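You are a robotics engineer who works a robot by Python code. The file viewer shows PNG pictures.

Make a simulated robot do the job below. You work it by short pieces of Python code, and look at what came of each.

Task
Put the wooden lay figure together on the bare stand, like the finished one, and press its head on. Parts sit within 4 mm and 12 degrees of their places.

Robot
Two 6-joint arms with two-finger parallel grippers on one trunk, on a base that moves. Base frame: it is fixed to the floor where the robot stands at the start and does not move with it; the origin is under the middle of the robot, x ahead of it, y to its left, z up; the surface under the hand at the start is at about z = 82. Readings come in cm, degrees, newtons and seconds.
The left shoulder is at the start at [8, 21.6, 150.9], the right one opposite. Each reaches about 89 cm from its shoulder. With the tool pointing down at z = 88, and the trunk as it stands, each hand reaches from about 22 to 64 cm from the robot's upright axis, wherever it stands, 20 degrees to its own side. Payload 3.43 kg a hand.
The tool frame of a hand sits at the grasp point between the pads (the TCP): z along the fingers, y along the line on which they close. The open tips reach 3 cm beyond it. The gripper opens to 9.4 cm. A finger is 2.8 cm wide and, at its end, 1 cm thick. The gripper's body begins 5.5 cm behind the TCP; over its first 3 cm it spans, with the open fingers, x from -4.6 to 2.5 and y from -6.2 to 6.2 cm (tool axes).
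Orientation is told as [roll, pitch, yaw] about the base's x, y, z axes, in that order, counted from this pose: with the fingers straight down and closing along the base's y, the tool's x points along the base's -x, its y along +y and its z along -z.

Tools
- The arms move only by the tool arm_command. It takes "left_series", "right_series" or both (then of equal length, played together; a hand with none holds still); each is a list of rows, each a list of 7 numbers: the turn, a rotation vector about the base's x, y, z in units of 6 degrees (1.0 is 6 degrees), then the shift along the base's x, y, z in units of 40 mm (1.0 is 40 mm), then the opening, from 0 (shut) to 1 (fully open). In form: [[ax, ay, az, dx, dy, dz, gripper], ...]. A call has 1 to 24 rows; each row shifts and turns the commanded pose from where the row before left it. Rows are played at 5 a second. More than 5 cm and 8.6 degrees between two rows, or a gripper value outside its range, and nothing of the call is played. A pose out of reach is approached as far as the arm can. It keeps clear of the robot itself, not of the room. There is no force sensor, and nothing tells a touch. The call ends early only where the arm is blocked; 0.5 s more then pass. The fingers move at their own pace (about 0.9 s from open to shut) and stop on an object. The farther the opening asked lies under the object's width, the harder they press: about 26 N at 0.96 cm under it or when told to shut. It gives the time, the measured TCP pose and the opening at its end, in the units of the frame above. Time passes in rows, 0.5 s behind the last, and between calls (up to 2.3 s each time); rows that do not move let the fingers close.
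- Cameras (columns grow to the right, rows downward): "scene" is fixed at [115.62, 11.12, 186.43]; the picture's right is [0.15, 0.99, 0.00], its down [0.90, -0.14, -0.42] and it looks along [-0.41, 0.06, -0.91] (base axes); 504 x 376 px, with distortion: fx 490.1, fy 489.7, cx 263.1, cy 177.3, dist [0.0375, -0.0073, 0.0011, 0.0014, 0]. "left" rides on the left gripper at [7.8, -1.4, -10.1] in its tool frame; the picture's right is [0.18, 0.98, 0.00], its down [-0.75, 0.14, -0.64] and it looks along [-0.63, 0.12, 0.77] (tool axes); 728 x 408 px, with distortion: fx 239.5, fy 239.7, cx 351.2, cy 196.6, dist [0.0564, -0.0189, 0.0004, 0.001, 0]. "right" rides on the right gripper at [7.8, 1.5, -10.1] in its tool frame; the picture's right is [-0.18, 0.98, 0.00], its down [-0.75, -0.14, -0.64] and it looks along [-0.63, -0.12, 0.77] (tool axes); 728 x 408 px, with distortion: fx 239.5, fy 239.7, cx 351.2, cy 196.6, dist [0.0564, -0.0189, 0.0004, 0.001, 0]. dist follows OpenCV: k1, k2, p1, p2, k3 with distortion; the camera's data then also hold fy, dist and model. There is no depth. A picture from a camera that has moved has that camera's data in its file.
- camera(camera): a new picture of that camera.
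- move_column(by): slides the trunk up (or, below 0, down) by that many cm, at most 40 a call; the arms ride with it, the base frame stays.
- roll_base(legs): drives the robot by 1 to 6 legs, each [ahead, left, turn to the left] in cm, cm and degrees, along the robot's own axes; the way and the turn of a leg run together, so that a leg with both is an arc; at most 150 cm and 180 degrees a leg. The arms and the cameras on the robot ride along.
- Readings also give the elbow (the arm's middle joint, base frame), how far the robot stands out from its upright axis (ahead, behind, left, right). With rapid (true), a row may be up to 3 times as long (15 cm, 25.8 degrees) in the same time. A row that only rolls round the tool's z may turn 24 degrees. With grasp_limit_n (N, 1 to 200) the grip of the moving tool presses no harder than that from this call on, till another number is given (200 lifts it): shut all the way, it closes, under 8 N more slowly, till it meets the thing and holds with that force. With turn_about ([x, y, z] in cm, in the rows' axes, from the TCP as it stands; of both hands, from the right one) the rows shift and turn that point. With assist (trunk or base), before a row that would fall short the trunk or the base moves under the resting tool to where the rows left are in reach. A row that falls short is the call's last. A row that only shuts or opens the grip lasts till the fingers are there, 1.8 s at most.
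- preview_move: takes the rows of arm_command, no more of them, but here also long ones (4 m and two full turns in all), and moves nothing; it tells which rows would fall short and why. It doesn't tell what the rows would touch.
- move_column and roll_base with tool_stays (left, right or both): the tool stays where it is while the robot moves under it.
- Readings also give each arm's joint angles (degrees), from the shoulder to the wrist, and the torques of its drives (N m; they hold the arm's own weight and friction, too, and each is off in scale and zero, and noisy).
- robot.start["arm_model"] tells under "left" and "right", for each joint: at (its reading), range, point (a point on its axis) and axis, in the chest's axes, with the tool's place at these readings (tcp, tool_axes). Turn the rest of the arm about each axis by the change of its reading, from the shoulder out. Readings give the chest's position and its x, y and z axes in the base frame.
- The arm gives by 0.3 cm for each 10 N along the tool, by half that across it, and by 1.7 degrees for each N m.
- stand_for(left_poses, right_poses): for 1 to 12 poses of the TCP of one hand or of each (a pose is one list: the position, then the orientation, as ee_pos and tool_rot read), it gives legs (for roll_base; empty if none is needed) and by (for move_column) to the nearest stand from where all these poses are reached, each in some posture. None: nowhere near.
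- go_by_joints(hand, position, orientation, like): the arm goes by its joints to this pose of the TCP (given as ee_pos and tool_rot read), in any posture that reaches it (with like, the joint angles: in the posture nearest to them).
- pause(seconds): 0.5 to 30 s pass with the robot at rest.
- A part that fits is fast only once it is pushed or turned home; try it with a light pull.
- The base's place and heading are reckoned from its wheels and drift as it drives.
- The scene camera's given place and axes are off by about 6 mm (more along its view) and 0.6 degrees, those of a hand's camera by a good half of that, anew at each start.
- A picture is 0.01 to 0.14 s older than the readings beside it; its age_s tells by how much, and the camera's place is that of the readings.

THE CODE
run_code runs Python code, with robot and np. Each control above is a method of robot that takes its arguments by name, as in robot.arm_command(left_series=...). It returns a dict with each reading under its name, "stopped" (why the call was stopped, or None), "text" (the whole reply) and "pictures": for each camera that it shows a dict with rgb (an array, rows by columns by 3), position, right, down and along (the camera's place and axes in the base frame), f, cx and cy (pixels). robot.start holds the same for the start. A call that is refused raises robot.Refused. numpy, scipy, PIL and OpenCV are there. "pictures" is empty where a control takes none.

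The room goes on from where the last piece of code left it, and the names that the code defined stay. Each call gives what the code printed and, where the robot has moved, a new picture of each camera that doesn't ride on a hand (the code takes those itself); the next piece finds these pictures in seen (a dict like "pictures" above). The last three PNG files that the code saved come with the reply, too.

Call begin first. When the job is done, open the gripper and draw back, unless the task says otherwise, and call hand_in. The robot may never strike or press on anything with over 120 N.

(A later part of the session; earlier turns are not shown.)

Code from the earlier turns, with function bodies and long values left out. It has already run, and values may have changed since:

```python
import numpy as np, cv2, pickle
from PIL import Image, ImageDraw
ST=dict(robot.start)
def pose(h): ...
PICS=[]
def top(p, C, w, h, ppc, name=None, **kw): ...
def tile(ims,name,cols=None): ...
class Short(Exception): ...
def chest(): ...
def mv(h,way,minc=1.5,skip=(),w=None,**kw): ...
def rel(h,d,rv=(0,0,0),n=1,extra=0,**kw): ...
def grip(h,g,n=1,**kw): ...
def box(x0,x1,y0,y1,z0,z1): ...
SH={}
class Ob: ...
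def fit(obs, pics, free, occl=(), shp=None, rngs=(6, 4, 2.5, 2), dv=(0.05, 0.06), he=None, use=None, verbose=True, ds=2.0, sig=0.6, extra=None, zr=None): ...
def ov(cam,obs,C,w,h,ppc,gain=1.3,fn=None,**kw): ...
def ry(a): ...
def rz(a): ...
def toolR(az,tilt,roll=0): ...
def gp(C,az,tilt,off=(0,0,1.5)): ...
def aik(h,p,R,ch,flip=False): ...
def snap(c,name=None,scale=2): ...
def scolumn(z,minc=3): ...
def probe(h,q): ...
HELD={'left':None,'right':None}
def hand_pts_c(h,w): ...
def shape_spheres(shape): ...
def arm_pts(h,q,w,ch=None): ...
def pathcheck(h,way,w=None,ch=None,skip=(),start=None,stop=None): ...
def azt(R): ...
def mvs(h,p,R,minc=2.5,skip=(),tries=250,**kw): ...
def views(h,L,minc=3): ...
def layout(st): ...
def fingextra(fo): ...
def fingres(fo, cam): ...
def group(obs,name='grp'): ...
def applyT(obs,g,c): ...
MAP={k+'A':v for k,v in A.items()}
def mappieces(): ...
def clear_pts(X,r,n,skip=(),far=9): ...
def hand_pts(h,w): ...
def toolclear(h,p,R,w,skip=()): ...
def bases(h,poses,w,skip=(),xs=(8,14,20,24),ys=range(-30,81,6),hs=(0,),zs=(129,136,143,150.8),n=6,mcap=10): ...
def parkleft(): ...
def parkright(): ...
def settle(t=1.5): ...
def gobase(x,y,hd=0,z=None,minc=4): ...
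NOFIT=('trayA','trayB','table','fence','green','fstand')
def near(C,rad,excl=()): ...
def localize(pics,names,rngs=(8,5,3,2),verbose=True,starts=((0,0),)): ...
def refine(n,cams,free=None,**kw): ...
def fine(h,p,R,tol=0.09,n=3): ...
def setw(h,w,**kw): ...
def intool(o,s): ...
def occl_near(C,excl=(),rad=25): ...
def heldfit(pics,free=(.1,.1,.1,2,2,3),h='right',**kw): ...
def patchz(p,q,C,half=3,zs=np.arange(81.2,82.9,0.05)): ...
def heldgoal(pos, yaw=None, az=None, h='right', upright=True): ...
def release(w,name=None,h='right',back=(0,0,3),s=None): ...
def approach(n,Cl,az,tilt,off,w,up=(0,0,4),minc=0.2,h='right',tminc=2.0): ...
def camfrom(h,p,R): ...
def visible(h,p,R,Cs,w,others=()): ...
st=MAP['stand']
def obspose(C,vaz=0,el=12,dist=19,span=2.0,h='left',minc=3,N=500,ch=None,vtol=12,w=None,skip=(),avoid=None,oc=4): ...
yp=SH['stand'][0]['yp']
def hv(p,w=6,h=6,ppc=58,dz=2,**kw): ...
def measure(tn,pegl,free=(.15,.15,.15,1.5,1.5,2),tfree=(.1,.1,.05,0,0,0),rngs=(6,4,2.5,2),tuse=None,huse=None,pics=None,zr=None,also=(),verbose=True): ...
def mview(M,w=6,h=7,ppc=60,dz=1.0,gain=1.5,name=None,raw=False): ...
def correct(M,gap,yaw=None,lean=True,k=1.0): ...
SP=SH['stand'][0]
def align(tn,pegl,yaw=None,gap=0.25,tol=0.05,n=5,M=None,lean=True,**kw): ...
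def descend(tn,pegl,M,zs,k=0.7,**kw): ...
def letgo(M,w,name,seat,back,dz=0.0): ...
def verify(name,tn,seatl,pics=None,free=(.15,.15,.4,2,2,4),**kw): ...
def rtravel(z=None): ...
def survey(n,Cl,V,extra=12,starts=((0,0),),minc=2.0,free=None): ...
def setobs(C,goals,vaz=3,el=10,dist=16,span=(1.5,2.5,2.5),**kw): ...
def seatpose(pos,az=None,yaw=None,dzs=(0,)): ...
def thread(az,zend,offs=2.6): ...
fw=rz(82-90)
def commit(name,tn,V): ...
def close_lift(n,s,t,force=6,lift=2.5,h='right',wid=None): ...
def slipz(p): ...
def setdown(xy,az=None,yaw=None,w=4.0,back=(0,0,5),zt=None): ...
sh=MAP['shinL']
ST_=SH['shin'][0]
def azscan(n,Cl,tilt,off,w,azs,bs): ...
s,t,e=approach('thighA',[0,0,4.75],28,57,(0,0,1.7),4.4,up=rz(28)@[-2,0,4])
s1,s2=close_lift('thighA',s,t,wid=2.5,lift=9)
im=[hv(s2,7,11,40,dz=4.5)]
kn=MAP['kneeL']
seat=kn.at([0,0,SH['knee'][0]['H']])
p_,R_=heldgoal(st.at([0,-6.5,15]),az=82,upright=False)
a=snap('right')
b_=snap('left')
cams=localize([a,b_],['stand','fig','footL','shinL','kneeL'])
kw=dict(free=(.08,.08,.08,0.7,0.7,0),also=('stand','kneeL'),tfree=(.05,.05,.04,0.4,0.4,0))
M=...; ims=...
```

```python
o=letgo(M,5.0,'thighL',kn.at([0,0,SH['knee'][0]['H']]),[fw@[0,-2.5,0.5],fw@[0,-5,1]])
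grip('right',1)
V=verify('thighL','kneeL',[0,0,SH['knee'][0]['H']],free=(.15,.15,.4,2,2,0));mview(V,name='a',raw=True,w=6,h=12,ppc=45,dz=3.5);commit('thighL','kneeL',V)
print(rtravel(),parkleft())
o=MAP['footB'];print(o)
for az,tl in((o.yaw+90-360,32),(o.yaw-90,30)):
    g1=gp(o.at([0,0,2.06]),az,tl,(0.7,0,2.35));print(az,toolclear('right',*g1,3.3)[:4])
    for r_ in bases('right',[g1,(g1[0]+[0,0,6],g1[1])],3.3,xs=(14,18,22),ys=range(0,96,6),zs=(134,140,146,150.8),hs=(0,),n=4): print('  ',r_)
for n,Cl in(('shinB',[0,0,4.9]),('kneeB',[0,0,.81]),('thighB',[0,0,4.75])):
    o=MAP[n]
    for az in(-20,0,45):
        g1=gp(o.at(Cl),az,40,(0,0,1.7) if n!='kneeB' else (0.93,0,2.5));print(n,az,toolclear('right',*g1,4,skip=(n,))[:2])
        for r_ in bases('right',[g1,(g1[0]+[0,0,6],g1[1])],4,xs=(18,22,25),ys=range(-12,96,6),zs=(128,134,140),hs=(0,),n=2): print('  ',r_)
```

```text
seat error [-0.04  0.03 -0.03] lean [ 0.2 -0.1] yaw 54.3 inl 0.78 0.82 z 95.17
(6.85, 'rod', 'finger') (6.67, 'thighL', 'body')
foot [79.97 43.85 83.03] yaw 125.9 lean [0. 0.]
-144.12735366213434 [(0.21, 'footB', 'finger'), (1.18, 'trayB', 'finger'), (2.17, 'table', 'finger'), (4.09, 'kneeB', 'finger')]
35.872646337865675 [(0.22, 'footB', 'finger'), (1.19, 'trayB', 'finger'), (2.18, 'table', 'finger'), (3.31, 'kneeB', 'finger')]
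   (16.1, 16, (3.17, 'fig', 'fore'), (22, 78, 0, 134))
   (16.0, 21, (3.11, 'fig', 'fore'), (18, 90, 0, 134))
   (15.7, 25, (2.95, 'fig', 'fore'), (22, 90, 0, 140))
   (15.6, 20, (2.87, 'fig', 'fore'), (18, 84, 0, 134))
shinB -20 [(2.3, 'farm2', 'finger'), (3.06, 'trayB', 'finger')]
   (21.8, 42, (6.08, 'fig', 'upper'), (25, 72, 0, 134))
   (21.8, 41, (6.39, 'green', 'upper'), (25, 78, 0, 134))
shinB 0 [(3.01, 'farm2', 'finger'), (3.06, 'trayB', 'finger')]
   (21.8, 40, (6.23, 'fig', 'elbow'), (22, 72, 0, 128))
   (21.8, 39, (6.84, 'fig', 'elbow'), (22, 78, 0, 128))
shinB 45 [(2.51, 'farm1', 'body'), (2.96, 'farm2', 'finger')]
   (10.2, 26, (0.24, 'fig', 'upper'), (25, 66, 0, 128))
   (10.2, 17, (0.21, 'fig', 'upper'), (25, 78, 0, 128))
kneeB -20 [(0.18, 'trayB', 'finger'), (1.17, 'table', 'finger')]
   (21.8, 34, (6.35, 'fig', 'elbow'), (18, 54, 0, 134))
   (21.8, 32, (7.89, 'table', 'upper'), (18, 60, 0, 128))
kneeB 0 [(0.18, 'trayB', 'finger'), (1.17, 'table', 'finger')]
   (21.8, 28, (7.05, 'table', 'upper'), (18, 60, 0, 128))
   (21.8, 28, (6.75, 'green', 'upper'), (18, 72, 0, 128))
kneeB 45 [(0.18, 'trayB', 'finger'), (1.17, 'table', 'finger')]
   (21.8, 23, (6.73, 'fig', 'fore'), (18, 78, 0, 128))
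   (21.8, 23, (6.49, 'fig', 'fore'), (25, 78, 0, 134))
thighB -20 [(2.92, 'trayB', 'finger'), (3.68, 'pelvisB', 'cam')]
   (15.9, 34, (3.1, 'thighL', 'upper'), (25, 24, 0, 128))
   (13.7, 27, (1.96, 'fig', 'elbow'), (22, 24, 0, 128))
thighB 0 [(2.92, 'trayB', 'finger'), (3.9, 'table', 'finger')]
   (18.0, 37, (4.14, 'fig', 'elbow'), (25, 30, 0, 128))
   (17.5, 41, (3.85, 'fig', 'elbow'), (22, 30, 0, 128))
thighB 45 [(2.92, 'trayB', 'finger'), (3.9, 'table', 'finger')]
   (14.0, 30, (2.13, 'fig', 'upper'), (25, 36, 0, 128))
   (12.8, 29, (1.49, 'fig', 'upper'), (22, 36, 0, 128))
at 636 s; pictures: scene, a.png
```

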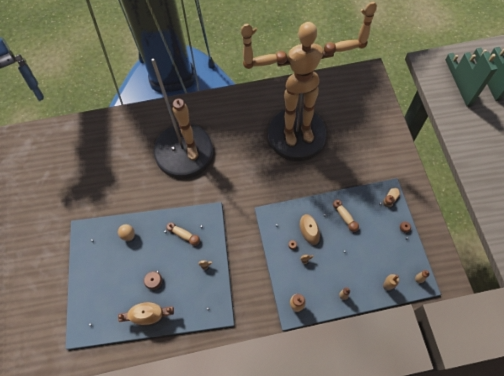

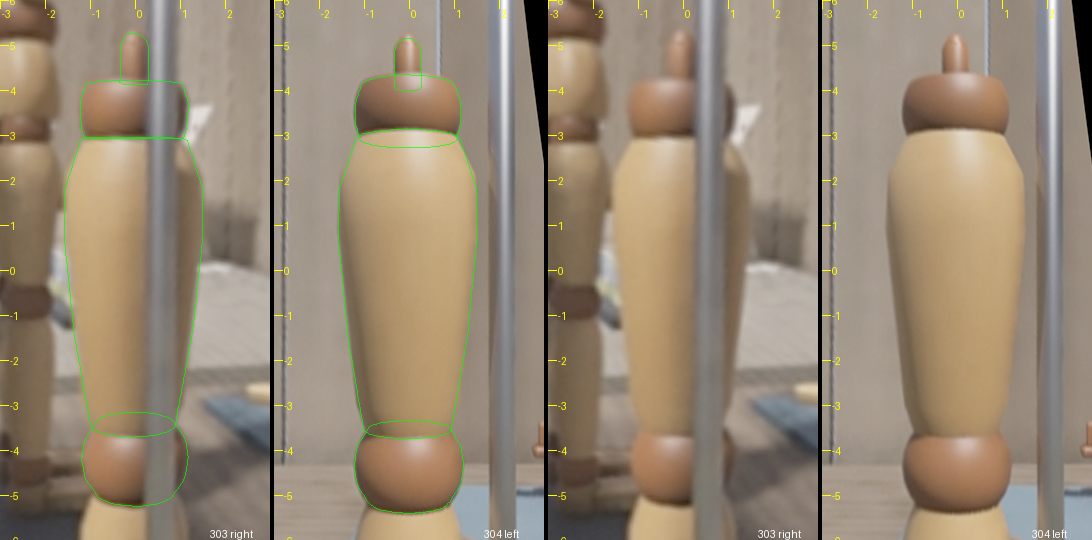

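```python
tile([top(PICS[i],[55,100,82],110,70,8,tick=5,lines=True,gain=1.2) for i in(84,76)],'a',1)
mvs('left',chest()[0]+[22,62,-28],toolR(60,45));p=snap('left','b')
mvs('left',chest()[0]+[10,65,-34],toolR(88,40));q=snap('left')
top(p,[45,100,82],110,80,10,'c',tick=5,lines=True,gain=1.2)
```

```text
at 640 s; pictures: scene, a.png, b.png, c.png
```

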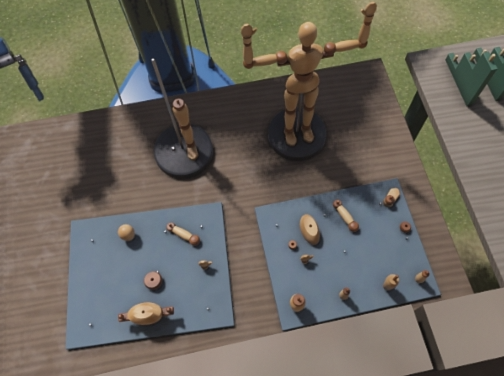

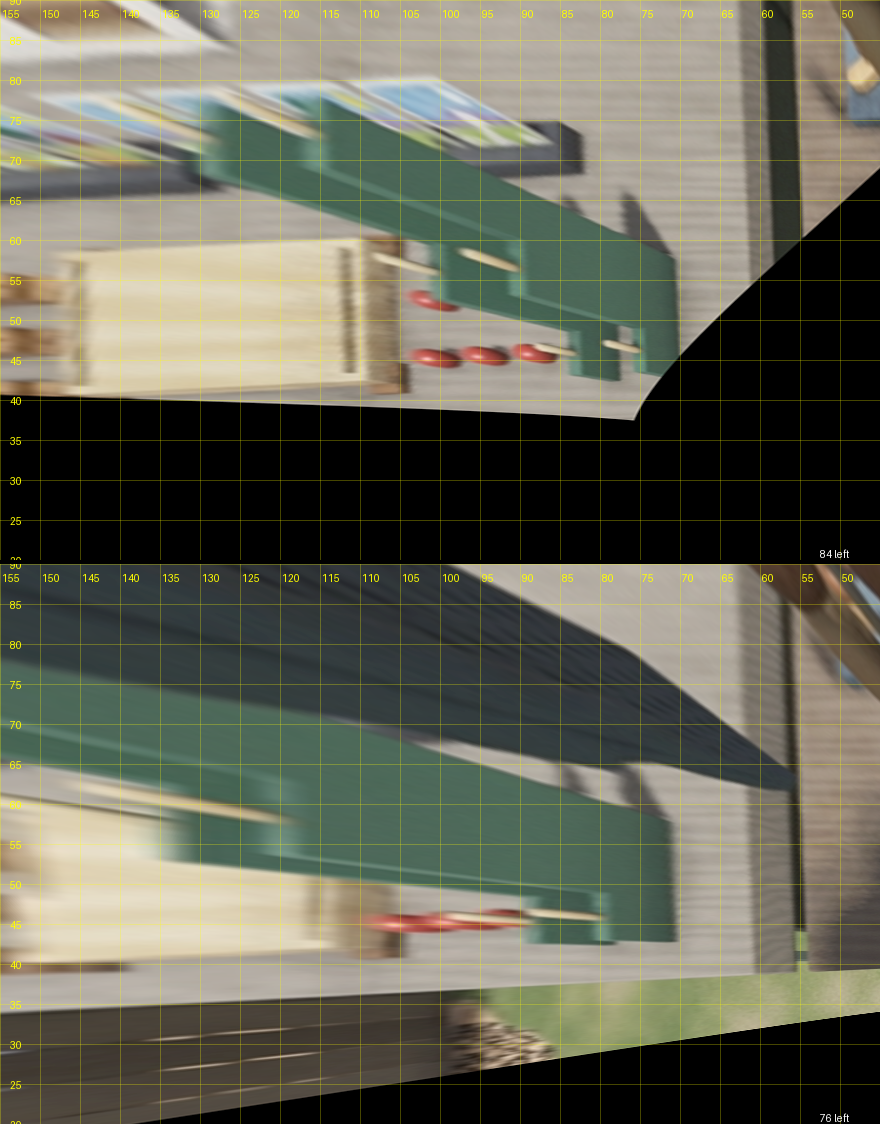

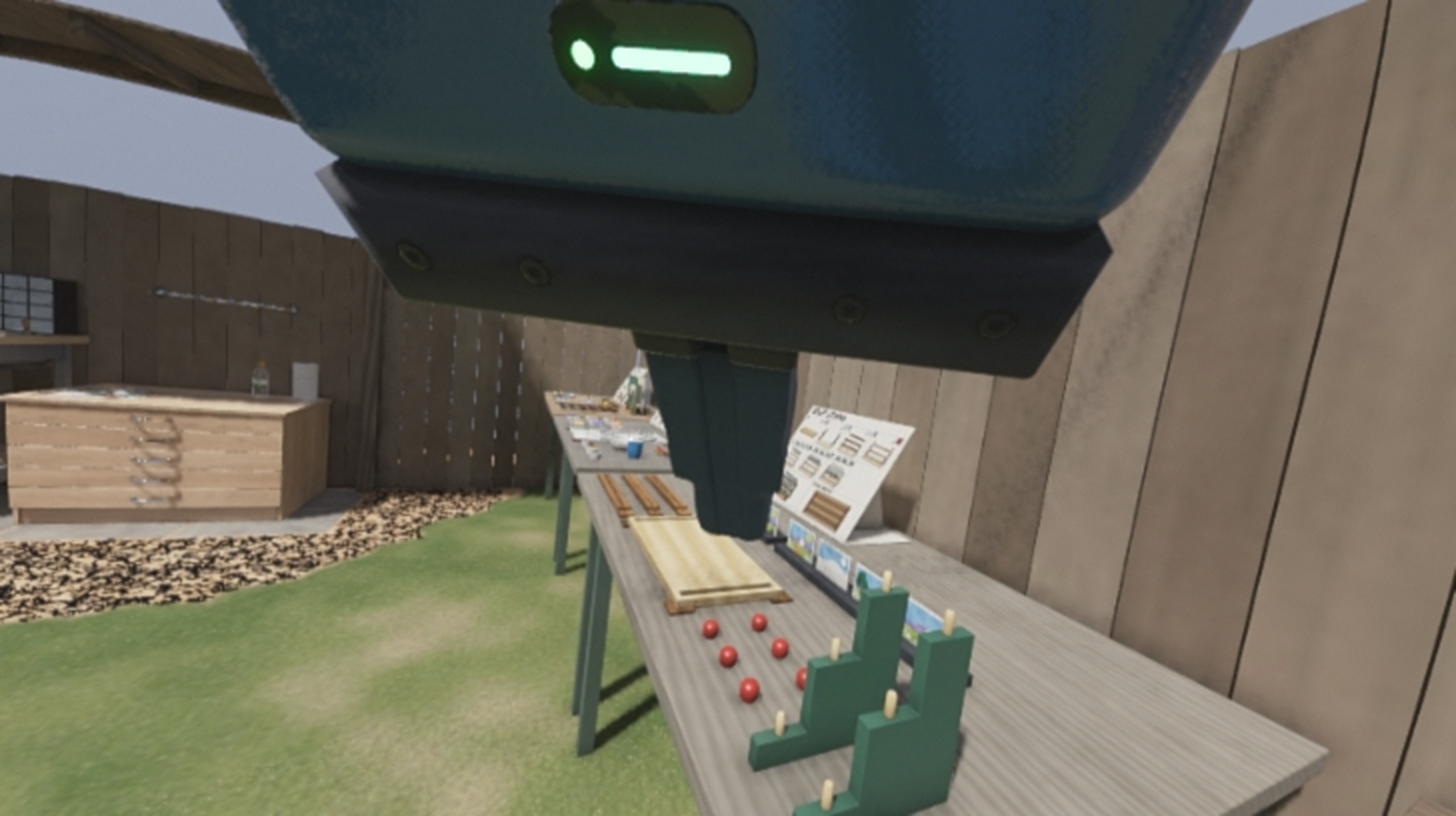

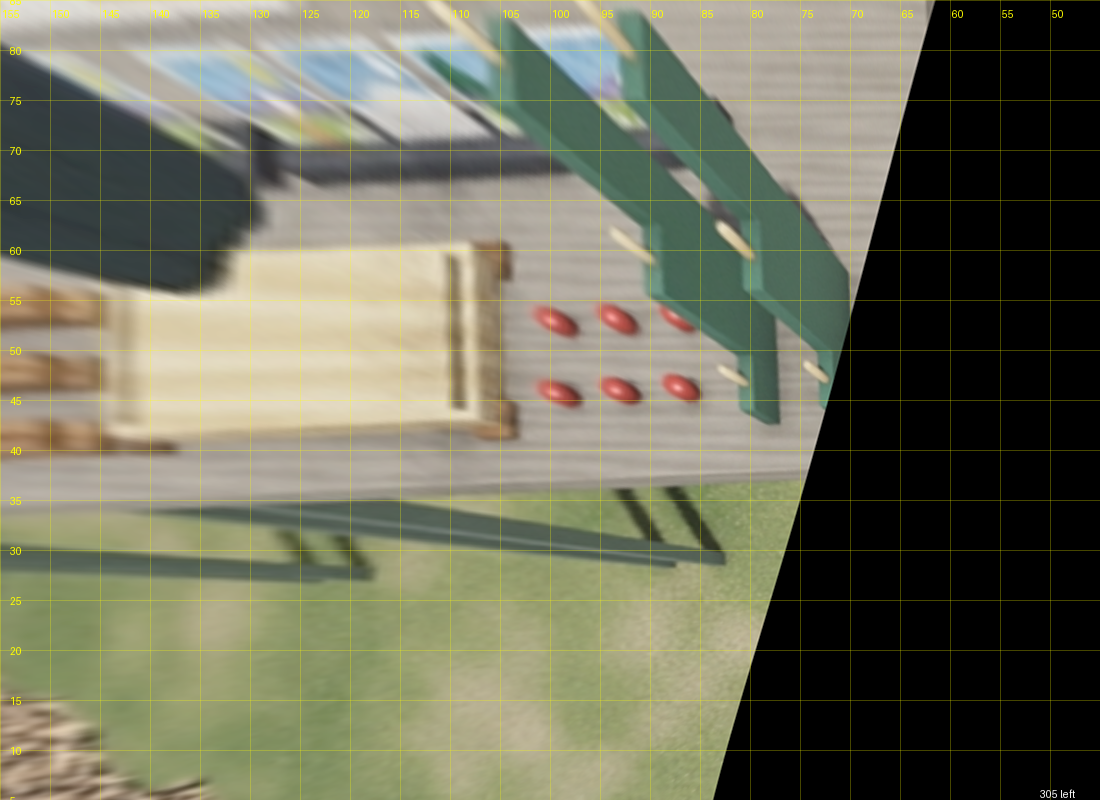

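```python
MAP['green']=Ob('green',[42,69,82],3);SH['green']=({'a':0},lambda P:[(box(0,17,0,12,0,19),'K'),(box(0,40,12,100,0,5),'K')])
o=MAP['footB']
for az,tl in((36,10),(36,18),(20,15)):
    g1=gp(o.at([0,0,2.06]),az,tl,(0.6,0,2.35));print(az,tl,toolclear('right',*g1,3.3)[:2])
    for r_ in bases('right',[g1,(g1[0]+[0,0,6],g1[1])],3.3,xs=(13,16,19),ys=(68,72,76,80),zs=(134,140,146),n=3): print('  ',r_)
def rtravel(z=None,y=-24,az=20):
    c,Ac=chest();hd=ST['robot x, y, heading'][2];tl=azt(pose('right')[1])[1] if HELD['right'] else 40
    p=c+rz(hd)@[46 if tl>25 else 50,y,0];p[2]=z or 104
    return mvs('right',p,toolR(az+hd,tl),minc=2)
def starts9(d): return [(a*d,b*d) for a in(0,-1,1) for b in(0,-1,1)]
def toB(y=74):
    gobase(-14,-8);gobase(-14,y,0,140);rtravel(y=-19,az=0,z=102);gobase(-2,y)
    C=MAP['fig'].at([0,0,20]);ids=views('right',[(C,-50,40,30,25),(C+[0,0,4],-30,45,36,25)],minc=4)
    cams=localize(ids,['fig'],starts=starts9(0.8));rtravel(y=-19,az=0,z=102);return cams
cams=toB()
tile([ov(c_,[MAP['fig']],MAP['fig'].at([0,0,18]),26,36,20) for c_ in cams],'a')
```

```text
36 10 [(0.31, 'footB', 'finger'), (1.28, 'trayB', 'finger')]
   (20.5, 9, (5.95, 'fig', 'fore'), (19, 80, 0, 134))
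   (20.1, 13, (5.12, 'fig', 'elbow'), (16, 80, 0, 134))
   (19.0, 18, (4.6, 'fig', 'elbow'), (19, 80, 0, 140))
36 18 [(0.25, 'footB', 'finger'), (1.22, 'trayB', 'finger')]
   (18.7, 12, (4.45, 'fig', 'fore'), (19, 80, 0, 134))
   (17.7, 12, (3.96, 'fig', 'fore'), (19, 76, 0, 134))
   (17.4, 16, (3.76, 'fig', 'fore'), (16, 80, 0, 134))
20 15 [(0.27, 'footB', 'finger'), (1.24, 'trayB', 'finger')]
   (20.9, 13, (5.56, 'fig', 'fore'), (19, 80, 0, 134))
   (19.8, 16, (4.96, 'fig', 'fore'), (16, 80, 0, 134))
   (19.6, 12, (4.89, 'fig', 'fore'), (19, 76, 0, 134))
{'left': (25.31, 'table', 'upper'), 'right': (19.01, 'table', 'finger')}
base [-13.56, -7.93, -0.4] [-13.6, -8.04, 142.76]
{'left': (39.92, 'green', 'body'), 'right': (15.54, 'green', 'finger')}
base [-15.42, 72.28, 1.4] [-15.55, 72.58, 142.67]
{'left': (28.93, 'green', 'upper'), 'right': (7.85, 'green', 'finger')}
base [-2.13, 73.92, 0.0] [-2.16, 73.84, 140.05]
skip [ 58.69  27.2  104.05] -50 40 [ 48.06  37.56 114.  ] goal clearance (3.14, 'fig', 'finger')
skip [ 58.69  27.2  108.05] -30 45 [ 39.58  36.52 118.72] goal out of reach [  21.74    7.54    0.    152.64   -6.35 -115.32    3.05] -5.635298409165728
Traceback (most recent call last):
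  File "code82", line 16, in <module>
    cams=toB()
  File "code82", line 15, in toB
    cams=localize(ids,['fig'],starts=starts9(0.8));rtravel(y=-19,az=0,z=102);return cams
  File "code42", line 22, in localize
    info=fit({'g':g},pics,{'g':[1,1,.05,0,0,0.7]},occl=[o for n,o in MAP.items() if n not in names and n not in NOFIT],rngs=rngs,ds=3,sig=1.0,verbose=False)
  File "code25", line 149, in fit
    w0=np.concatenate([s_[7] for s_ in S_]);r0,e0=res(x);ia=np.where(act)[0];Jm=np.zeros((len(r0),len(ia)));Je=np.zeros((len(e0),len(ia)))
ValueError: need at least one array to concatenate
at 658 s; pictures: scene
```

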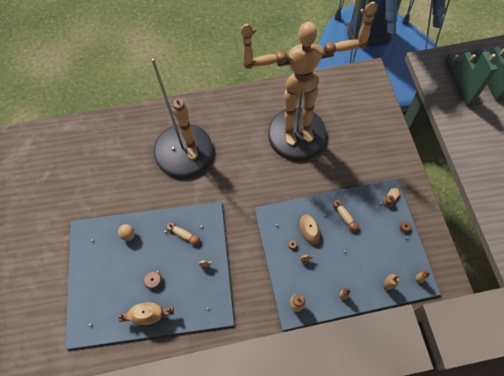

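```python
def locB():
    ids=[]
    for p_,R_ in(([49,51,104],toolR(-45,42)),([46,43,100],toolR(-10,42))):
        mvs('right',p_,R_,minc=4);ids.append(snap('right')['id'])
    cams=localize(ids,['fig'],starts=starts9(0.8));rtravel(y=-19,az=0,z=102);return cams
def toB(y=74):
    gobase(-14,-8);gobase(-14,y,0,140);rtravel(y=-19,az=0,z=102);gobase(-2,y);return locB()
cams=locB()
tile([ov(c_,[MAP['fig']],MAP['fig'].at([0,0,14]),26,30,20) for c_ in cams],'a')
```

```text
drift [-0.4  -0.71 -0.03] yaw 0.32 inl 0.83
at 664 s; pictures: scene, a.png
```

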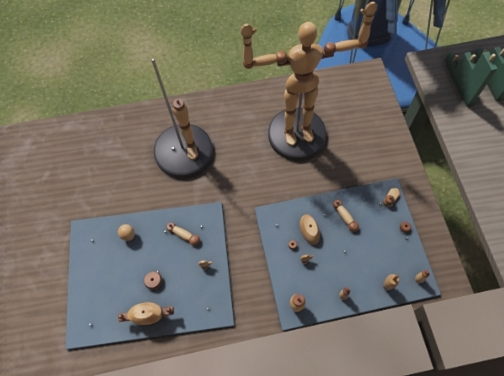

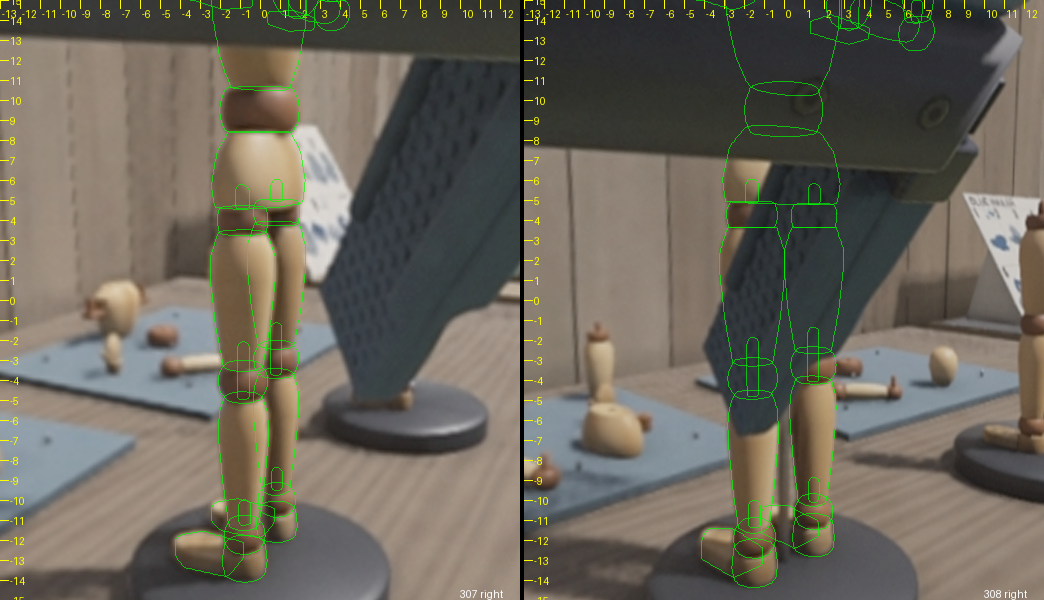

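```python
gobase(18,76,0,136)
L=[([80,44,85],0,25,23,22),([80,44,85],-50,20,23,22),([80,44,85],30,12,24,22),([92,43,86],-10,25,23,22),([97,43,87],0,40,22,22),([97,40,87],-45,30,22,22),([86,30,85],-40,25,25,22),([94,27,86],-35,35,24,22),([90,25,85],-70,20,23,22)]
idsB=views('right',L,minc=2.5)
Bn=[n for n in MAP if n.endswith('B') and n!='trayB']+['farm1','farm2']
cams=localize(idsB,Bn,starts=starts9(0.5)[:5])
for n in Bn: refine(n,cams)
tile([Image.fromarray(PICS[i]['rgb'][::-1,::-1][140:]).resize((485,178),Image.LANCZOS) for i in idsB],'a',3)
```

```text
{'left': (13.28, 'green', 'upper'), 'right': (6.04, 'green', 'finger')}
STOPPED: stopped in leg 1: the robot was blocked (the scanner: something stands in the base's way); the commanded pose is now the measured one
base [15.07, 75.59, 0.0] [15.1, 75.48, 140.02]
skip [80, 44, 85] 0 25 [74.47 42.52 94.83] goal clearance (2.25, 'fig', 'fore')
309 (6.07, 'green', 'body')
skip [80, 44, 85] 30 12 [77.51 40.85 96.65] goal clearance (1.17, 'fig', 'fore')
310 (4.78, 'fig', 'elbow')
311 (4.68, 'shinB', 'finger')
312 (3.16, 'farm2', 'finger')
skip [86, 30, 85] -40 25 [79.69 33.36 96.19] goal clearance (1.65, 'fig', 'fore')
skip [94, 27, 86] -35 35 [86.61 30.37 95.27] goal clearance (1.61, 'fig', 'elbow')
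skip [90, 25, 85] -70 20 [87.02 28.86 95.27] goal clearance (-0.34, 'fig', 'elbow')
drift [ 0.29 -0.18  0.02] yaw -0.35 inl 0.72
pelvisB pelvis [83.36 24.32 83.02] yaw 98.6 lean [0. 0.] sd [0.01 0.02 0.01 0.   0.   0.35] n 354 inl 0.77
   moved [-0.02 -0.02 -0.01]
uarmB uarm [84.35 33.95 82.98] yaw -158.5 lean [0. 0.] sd [0.01 0.01 0.01 0.   0.   0.12] n 425 inl 0.82
   moved [ 0.03 -0.06 -0.03]
footB foot [79.84 43.1  83.04] yaw 134.1 lean [0. 0.] sd [0.02 0.03 0.04 0.   0.   0.34] n 152 inl 0.86
   moved [-0.   -0.04  0.02]
kneeB knee [86.26 45.12 83.02] yaw -0.2 lean [0. 0.] sd [0.02 0.01 0.03 0.   0.   0.  ] n 101 inl 0.87
   moved [ 0.07  0.02 -0.01]
neckB neck [86.08 20.1  83.02] yaw -0.2 lean [0. 0.] sd [0.02 0.06 0.03 0.   0.   0.  ] n 40 inl 0.90
   moved [-0.09  0.1  -0.02]
handB hand [89.84 21.83 83.02] yaw 6.9 lean [0. 0.] sd [0.02 0.03 0.02 0.   0.   0.69] n 287 inl 0.79
   moved [ 0.05 -0.06 -0.02]
thighB thigh [98.99 18.32 83.03] yaw -0.2 lean [0. 0.] sd [0.03 0.04 0.01 0.   0.   0.  ] n 290 inl 0.85
   moved [ 0.02 -0.02 -0.01]
shinB shin [98.05 37.79 83.03] yaw -0.2 lean [0. 0.] sd [0.01 0.01 0.01 0.   0.   0.  ] n 425 inl 0.96
   moved [ 0.01 -0.01 -0.01]
farm1 farm [98.49 28.31 83.01] yaw -0.2 lean [0. 0.] sd [0.02 0.02 0.02 0.   0.   0.  ] n 258 inl 0.86
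   moved [-0.12  0.01 -0.03]
farm2 farm [97.71 44.81 83.01] yaw -0.2 lean [0. 0.] sd [0.01 0.   0.01 0.   0.   0.  ] n 392 inl 0.84
   moved [ 0.16  0.03 -0.03]
at 681 s; pictures: scene, a.png
```

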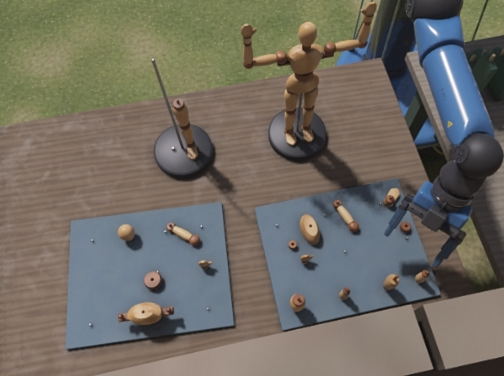

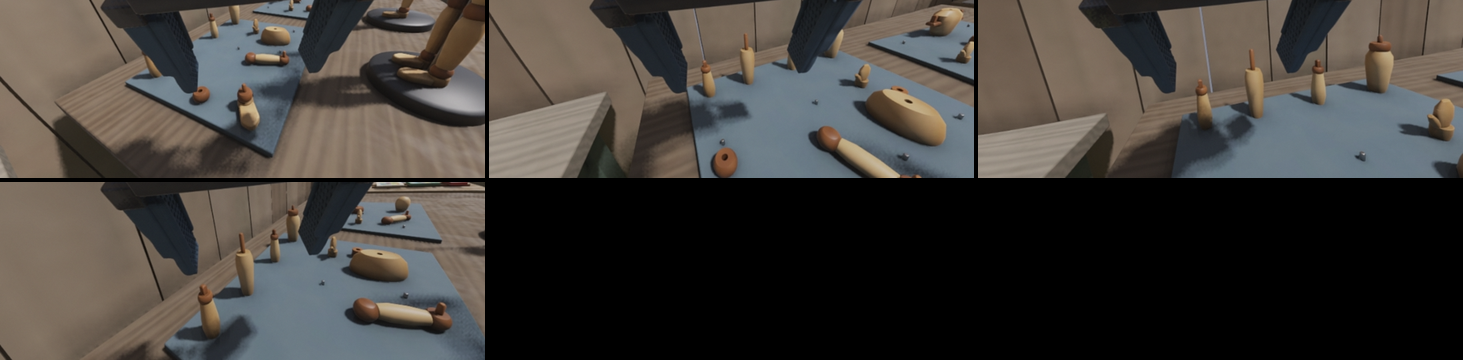

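```python
ch=chest();bs=[(ch[0][0],ch[0][1],0,ch[0][2])]
azscan('footB',[0,0,2.06],10,(0.5,0,2.4),3.4,(-120,-100,-80,-60),bs)
cams=survey('footB',[1,0,1.5],[(-100,15,22),(-30,20,22),(-65,25,21)],minc=2.5)
s,t,e=approach('footB',[0,0,2.06],-90,10,(0.5,0,2.4),3.4,up=(0,0,4),minc=0.1)
tile([ov(c_,[MAP['footB']],t.at([1,0,1.5]),7,7,48) for c_ in cams]+[ov(s,[t],t.at([0,0,1.5]),8,7,48,gain=1.5)],'a')
```

```text
-120 [(1.33, 'trayB', 'finger'), (3.45, 'kneeB', 'finger')] [(20, (6.08, 'fig'))]
-100 [(1.33, 'trayB', 'finger'), (2.95, 'kneeB', 'finger')] [(23, (6.77, 'fig'))]
-80 [(1.33, 'trayB', 'finger'), (2.86, 'kneeB', 'finger')] [(24, (7.15, 'fig'))]
-60 [(1.33, 'trayB', 'finger'), (2.82, 'kneeB', 'finger')] [(26, (7.39, 'fig'))]
313 (3.64, 'farm2', 'finger')
314 (5.81, 'footB', 'finger')
315 (5.48, 'footB', 'finger')
drift [-0.05  0.01 -0.02] yaw -0.11 inl 0.89
footB foot [79.77 43.13 83.05] yaw 133.6 lean [0. 0.] sd [0.01 0.01 0.01 0.   0.   0.19] n 460 inl 0.93
   moved [-0.02  0.01  0.03]
at grasp [(0.34, 'footB', 'finger'), (1.36, 'trayB', 'finger'), (2.35, 'table', 'finger')]
pre (3.79, 'kneeB', 'finger')
down [(0.35, 'footB', 'finger'), (1.36, 'trayB', 'finger'), (2.35, 'table', 'finger')]
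pose err [ 0.06 -0.03 -0.08] part in tool - wanted [-0.07  0.02  0.09] inl 0.83
at 697 s; pictures: scene, a.png
```

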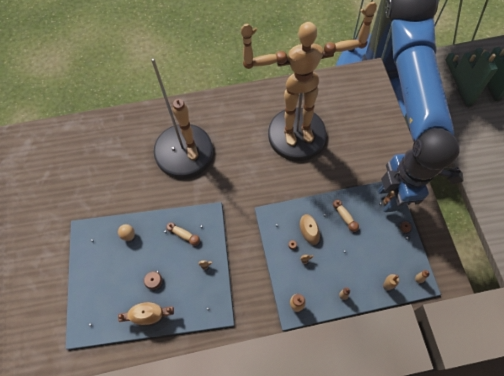

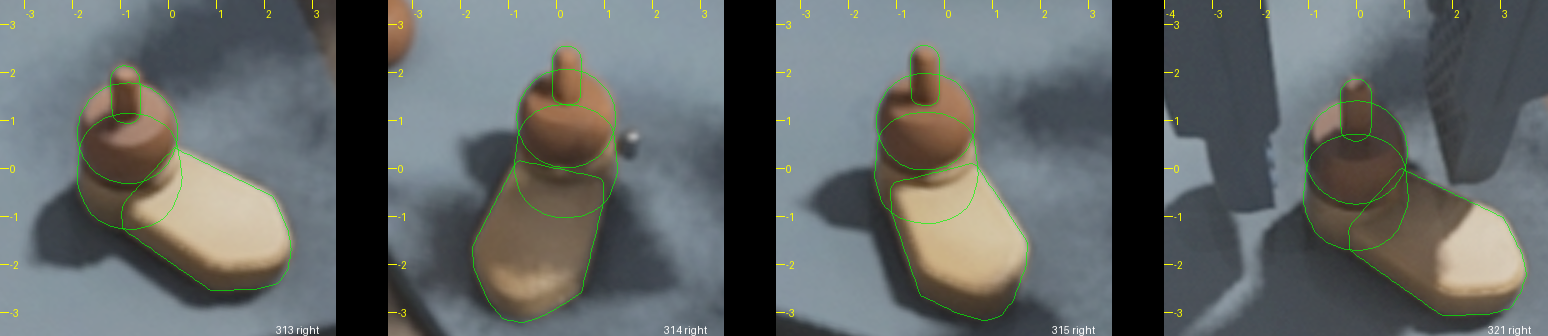

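```python
def rtravel(z=None,y=-24,az=20):
    c,Ac=chest();hd=ST['robot x, y, heading'][2];tl=azt(pose('right')[1])[1] if HELD['right'] else 40;R=toolR(az+hd,tl)
    for dx,dz in((46,0),(50,0),(54,0),(50,-4),(54,-4),(58,-4),(54,-8),(58,-8)):
        p=c+rz(hd)@[dx,y,0];p[2]=(z or 104)+dz
        if aik('right',p,R,(c,Ac))[1]>3: return mvs('right',p,R,minc=2)
    raise Short('no travel pose')
def locA(names=None):
    tl=azt(pose('right')[1])[1] if HELD['right'] else 40;ids=[]
    p=snap('right');ids.append(p['id'])
    mvs('left',[42,14,103],toolR(15,45),minc=4);ids.append(snap('left')['id'])
    mvs('left',[42,8,96],toolR(-35,40),minc=4);ids.append(snap('left')['id'])
    return localize(ids,names or [n for n in near(MAP['stand'].pos,13)]+['fig'],starts=starts9(0.8))
def fromB(x=3):
    rtravel(y=-19,az=0,z=102);gobase(-16,ST['robot x, y, heading'][1],0,140);gobase(-16,-8);rtravel();gobase(x,-8);return locA()
rel('right',[0,0,-0.08],extra=1);s=snap('right')
s1,s2=close_lift('footB',s,t,wid=1.55,lift=6)
cams=fromB(4)
tile([hv(s2,7,7,48,dz=1.5),hv(cams[0],7,7,48,dz=1.5)]+[ov(c_,[MAP[n] for n in('stand','footL','shinL','kneeL','thighL')],st.at([0,0,8]),14,20,20) for c_ in cams[1:]],'a')
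```

```text
width 1.93 1.93
{'left': (15.48, 'green', 'upper'), 'right': (5.91, 'green', 'body')}
base [-16.37, 75.56, -0.5] [-16.74, 75.71, 139.77]
{'left': (41.31, 'table', 'upper'), 'right': (6.99, 'green', 'body')}
base [-15.34, -7.79, -0.1] [-15.27, -7.69, 139.89]
{'left': (24.96, 'table', 'upper'), 'right': (13.04, 'table', 'held')}
base [3.65, -7.67, 0.1] [4.15, -7.92, 139.85]
Traceback (most recent call last):
  File "code86", line 18, in <module>
    cams=fromB(4)
  File "code86", line 15, in fromB
    rtravel(y=-19,az=0,z=102);gobase(-16,ST['robot x, y, heading'][1],0,140);gobase(-16,-8);rtravel();gobase(x,-8);return locA()
                                                                                                                          ~~~~^^
  File "code86", line 11, in locA
    mvs('left',[42,14,103],toolR(15,45),minc=4);ids.append(snap('left')['id'])
    ~~~^^^^^^^^^^^^^^^^^^^^^^^^^^^^^^^^^^^^^^^^
  File "code35", line 60, in mvs
    raise Short('no path')
Short: no path
at 725 s; pictures: scene
```

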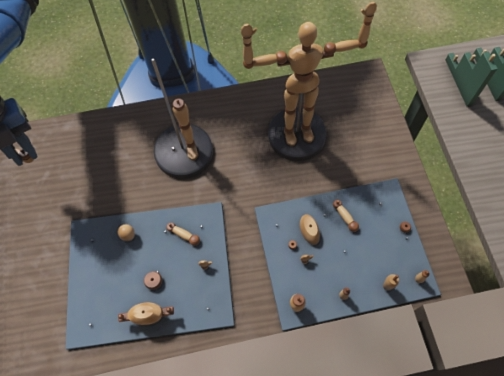

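```python
def locA(names=None):
    tl=azt(pose('right')[1])[1] if HELD['right'] else 40;ids=[];z=98 if tl<25 else 101
    for p_,az in(([52,-19,z],35),([61,-23,z],75)):
        mvs('right',p_,toolR(az,tl),minc=3.5);ids.append(snap('right')['id'])
    return localize(ids,names or [n for n in near(MAP['stand'].pos,13)]+['fig'],starts=starts9(0.8))
cams=locA()
tile([hv(s2,7,7,48,dz=1.5),hv(cams[0],7,7,48,dz=1.5)]+[ov(c_,[MAP[n] for n in('stand','footL','shinL','kneeL','thighL')],st.at([0,0,6]),16,18,20) for c_ in cams],'a')
print(MAP['trayA'],MAP['table'])
```

```text
drift [ 0.31 -0.02 -0.03] yaw -0.30 inl 0.78
tray [ 86.24 -11.3   83.  ] yaw -2.1 lean [0. 0.] table [41.55 -0.7  82.02] yaw 2.4 lean [0. 0.]
at 729 s; pictures: scene, a.png
```

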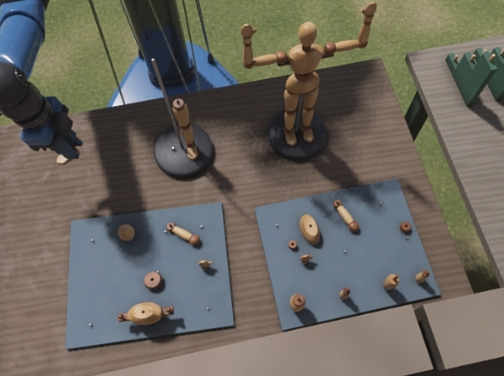

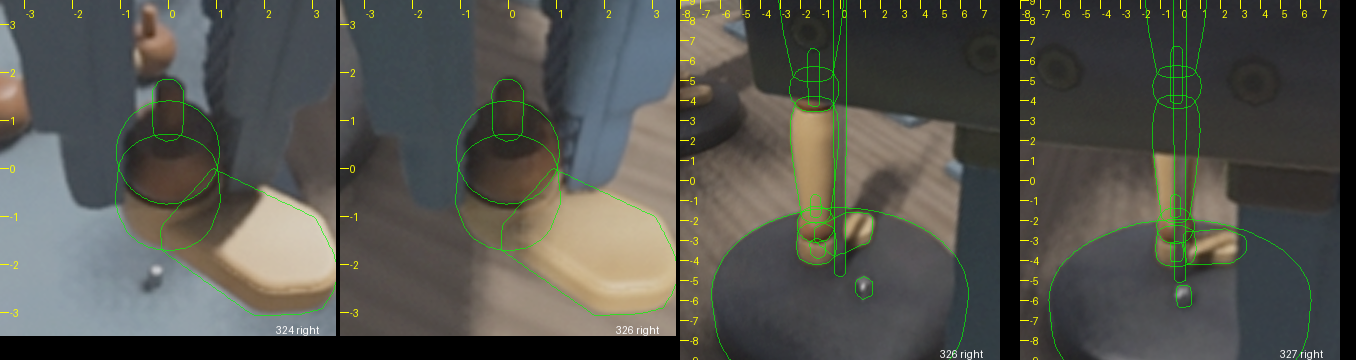

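```python
MAP['table'].pos[2]=82.06
print(aik('right',*heldgoal([58,-29,82.2],yaw=-15,upright=False),chest()))
o=setdown([58,-29],yaw=-15,w=3.6)
C=o.at([1,0,1.5]);ids=views('right',[(C,az,tl,20,22) for az,tl in((120,25),(15,25),(75,40))],minc=1.5)
info=fit({'o':o},ids,{'o':[.3,.3,.1,0,0,5]},rngs=(6,4,2),ds=1.5)
s,t,e=approach('footB',[0,0,2.06],o.yaw+90,42,(0.8,0,2.35),3.4,up=(0,0,4),minc=0.1)
tile([ov(c_,[o],C,7,6,48) for c_ in info['cams']]+[ov(s,[t],t.at([0,0,1.5]),8,6,48,gain=1.5)],'a')
```

```text
(array([   3.19,   19.88,    0.  ,   76.41,    8.71, -101.57, -122.59]), np.float64(13.430244989290642))
331 (4.37, 'footB', 'finger')
332 (3.7, 'footB', 'finger')
333 (3.62, 'footB', 'finger')
o foot [ 58.04 -28.94  82.11] yaw -15.5 lean [0. 0.] sd [0.03 0.04 0.03 0.   0.   0.24] n 487 inl 0.75
at grasp [(0.26, 'footB', 'finger'), (1.31, 'table', 'finger')]
pre (3.93, 'footB', 'finger')
down [(0.26, 'footB', 'finger'), (1.3, 'table', 'finger'), (31.13, 'other', 'upper')]
pose err [0.2 0.1 0. ] part in tool - wanted [-0.09 -0.13  0.11] inl 0.80
at 752 s; pictures: scene, a.png
```

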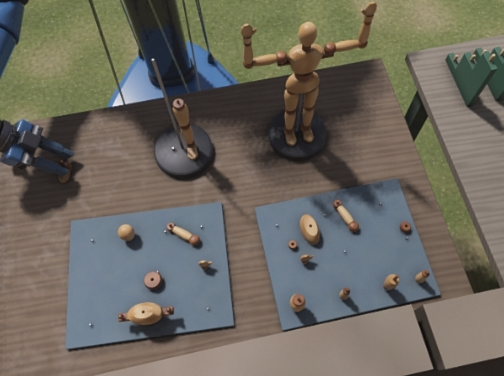

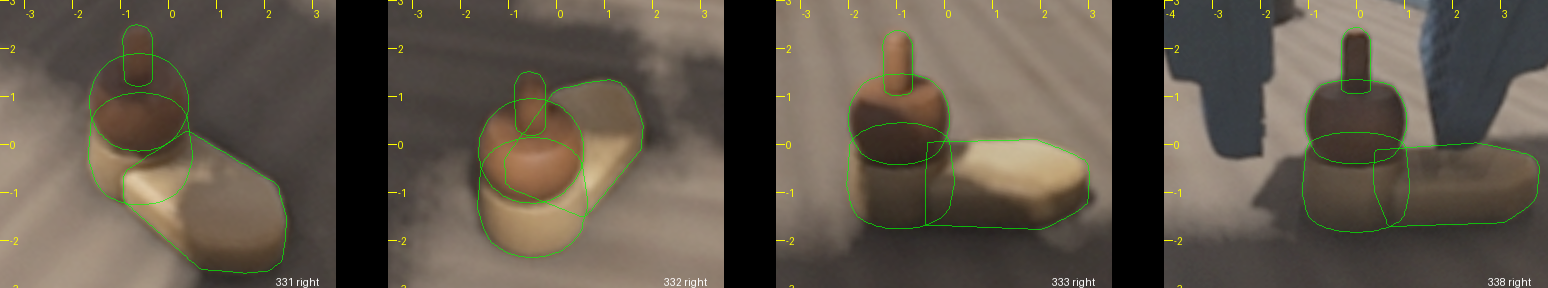

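```python
def recenter(n,Cl,off,s,t,e,tol=0.08):
    for k in range(3):
        if abs(e[1])<tol and np.linalg.norm(e)<0.17: break
        rel('right',0.8*s['tR']@e,extra=2);s=snap('right');o=MAP[n];t=o.copy()
        info=fit({'o':t},[s],{'o':[.1,.1,.04,0,0,1 if o.shape in('foot','pelvis','chest','uarm','hand') else 0]},occl=occl_near(o.pos,[n]),dv=(0,0),rngs=(4,2.5,2),ds=1.5,verbose=False,sig=1.5)
        e=s['tR'].T@(t.at(Cl)-s['tp'])-np.array(off);print('recentre',e)
    return s,t,e
s,t,e=recenter('footB',[0,0,2.06],(0.8,0,2.35),s,t,e)
s1,s2=close_lift('footB',s,t,wid=1.55,lift=6)
seat=st.at([0,-yp,0]);G=seatpose(seat,yaw=st.yaw,dzs=(0,3))
print(toolclear('right',*G[0],2.0)[:4])
setobs(seat+[0,0,1.5],G,span=(1.5,2.5,1.8),el=12)
p_,R_=heldgoal(st.at([0,-yp-4,3]),yaw=st.yaw,upright=False);print(mvs('right',p_,R_,minc=1.5))
a=snap('right');b_=snap('left');cams=localize([a,b_],['stand','footL','shinL'])
p_,R_=heldgoal(st.at([0,-yp,SP['hp']+1.0]),yaw=st.yaw,upright=False);print(mv('right',[(p_,R_)],minc=0.3,step=0.8))
kw=dict(free=(.1,.1,.1,1,1,0.7),also=('footL',))
M=measure('stand',[0,-yp,SP['hp']],**kw);mview(M,name='a',raw=True,w=7,h=6,ppc=52)
```

```text
recentre [-0.02 -0.01 -0.02]
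width 1.98 1.95
[(0.75, 'rod', 'finger'), (0.88, 'speg', 'finger'), (1.23, 'stand', 'finger'), (1.63, 'footL', 'finger')]
observer (-1, 13, 16.6, 9) (3.65, 'stand', 'finger')
(2.46, 'stand', 'held')
drift [-0.06 -0.03  0.04] yaw -0.46 inl 0.71
(0.66, 'speg', 'held')
off [-0.02 -0.08  0.94] lean [0.4 0.4] yaw 2.0 | in-hand shift [-0.    0.02 -0.13] target moved [-0.04  0.02  0.03] inl 0.74 0.81 sd [0.03 0.02] [0.03 0.02]
at 769 s; pictures: scene, a.png
```

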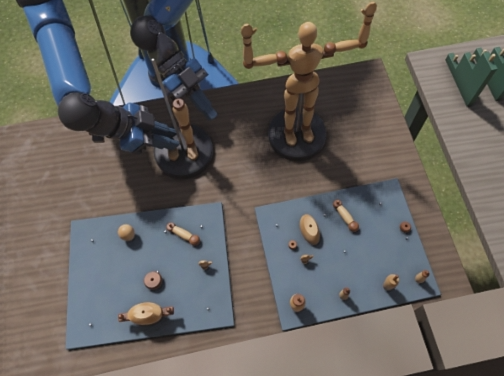

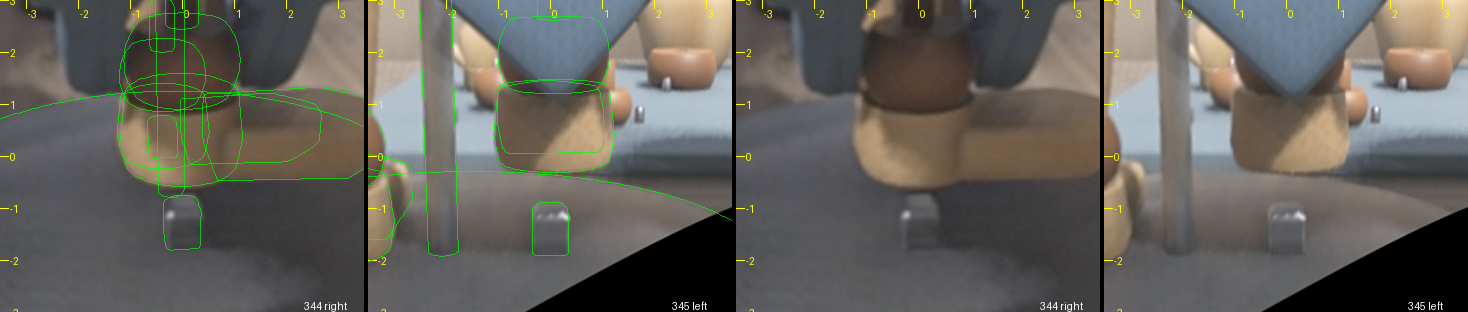

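```python
def localize(pics,names,rngs=(8,5,3,2),verbose=True,starts=((0,0),),ys=None):
    best=None;P=np.array([MAP[n].pos[:2] for n in names]);ext=np.ptp(P,axis=0).max();ys=ys if ys is not None else (0.5 if ext>12 or 'fig' in names else 0.05)
    for st_ in starts:
        g,c=group([MAP[n] for n in names]);g.pos=g.pos+[*st_,0]
        info=fit({'g':g},pics,{'g':[1,1,.05,0,0,ys]},occl=[o for n,o in MAP.items() if n not in names and n not in NOFIT],rngs=rngs,ds=3,sig=1.0,verbose=False)
        if best is None or info['inl']['g']>best[0]['inl']['g']: best=(info,g,c)
    info,g,c=best
    if verbose: print('drift',g.pos-c,'yaw %.2f'%g.yaw,'inl %.2f'%info['inl']['g'])
    if info['inl']['g']<0.55: raise Short('poor localisation')
    applyT(MAP.values(),g,c);return info['cams']
print(st.yaw)
M=align('stand',[0,-yp,SP['hp']],yaw=st.yaw+0.3,M=M,gap=0.25,tol=0.06,**kw);ims=mview(M,w=6,h=6,ppc=58,dz=0.8)
if np.linalg.norm(M['off'][:2])<0.09:
    M=descend('stand',[0,-yp,SP['hp']],M,[-0.1,-0.4,-0.72],**kw);ims+=mview(M,w=6,h=6,ppc=58,dz=0.3)
tile(ims,'a',4)
```

```text
1.981454185211382
off [ 0.02 -0.06  0.26] lean [-0.1  0.1] yaw 2.6 | in-hand shift [ 0.    0.03 -0.01] target moved [-0.07  0.01  0.02] inl 0.84 0.77 sd [0.03 0.02] [0.03 0.02]
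off [-0.04  0.06  0.21] lean [-0.   0.3] yaw 2.8 | in-hand shift [ 0.   -0.02  0.01] target moved [-0.1   0.01  0.01] inl 0.85 0.80 sd [0.03 0.02] [0.03 0.02]
off [-0.04 -0.07  0.21] lean [0.  0.4] yaw 2.1 | in-hand shift [ 0. -0. -0.] target moved [-0.04  0.01  0.01] inl 0.88 0.78 sd [0.03 0.02] [0.03 0.02]
off [ 0.07 -0.05  0.31] lean [-0.1  0.4] yaw 2.0 | in-hand shift [ 0.01 -0.   -0.01] target moved [-0.05  0.02  0.03] inl 0.81 0.78 sd [0.03 0.02] [0.03 0.02]
off [ 0.09 -0.03  0.25] lean [0.  0.1] yaw 2.5 | in-hand shift [-0.    0.    0.01] target moved [-0.05  0.04  0.02] inl 0.85 0.79 sd [0.03 0.02] [0.03 0.02]
at 773 s; pictures: scene, a.png
```

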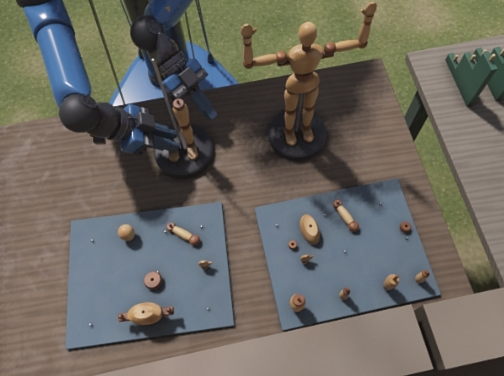

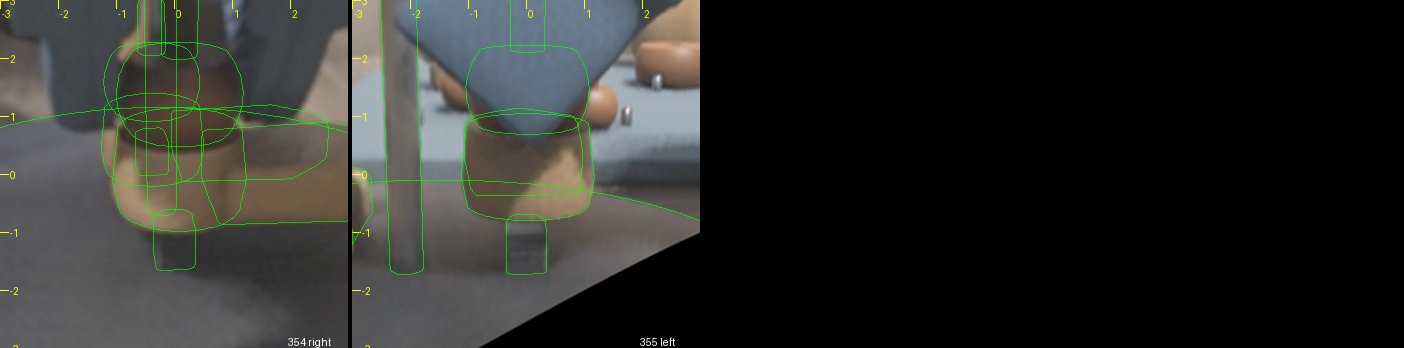

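```python
M=descend('stand',[0,-yp,SP['hp']],M,[-0.1,-0.4,-0.72],**kw);ims=mview(M,w=6,h=6,ppc=58,dz=0.3)
if M['off'][2]<-0.55:
    fw=rz(st.yaw);o=letgo(M,3.8,'footR',st.at([0,-yp,0]),[fw@[0,-2,1.5],fw@[0,-4,3]],dz=-max(0,M['off'][2]+0.82));grip('right',1)
    V=verify('footR','stand',[0,-yp,0]);ims+=mview(V,w=6,h=6,ppc=58,dz=1.5);commit('footR','stand',V)
tile(ims,'a',4)
```

```text
off [-0.    0.03 -0.18] lean [-0.2  0. ] yaw 2.7 | in-hand shift [ 0.01 -0.    0.01] target moved [-0.04  0.02  0.  ] inl 0.84 0.80 sd [0.03 0.02] [0.03 0.02]
off [ 0.01  0.01 -0.41] lean [-0.2  0.6] yaw 2.7 | in-hand shift [-0.   -0.03 -0.  ] target moved [-0.01  0.03  0.  ] inl 0.79 0.82 sd [0.03 0.02] [0.03 0.02]
off [ 0.    0.01 -0.58] lean [-0.1  0.9] yaw 2.6 | in-hand shift [-0. -0. -0.] target moved [-0.05  0.03  0.02] inl 0.79 0.80 sd [0.03 0.03] [0.03 0.02]
seat error [-0.02  0.01  0.05] lean [ 0.  -0.2] yaw 2.5 inl 0.71 0.88 z 84.29
at 781 s; pictures: scene, a.png
```

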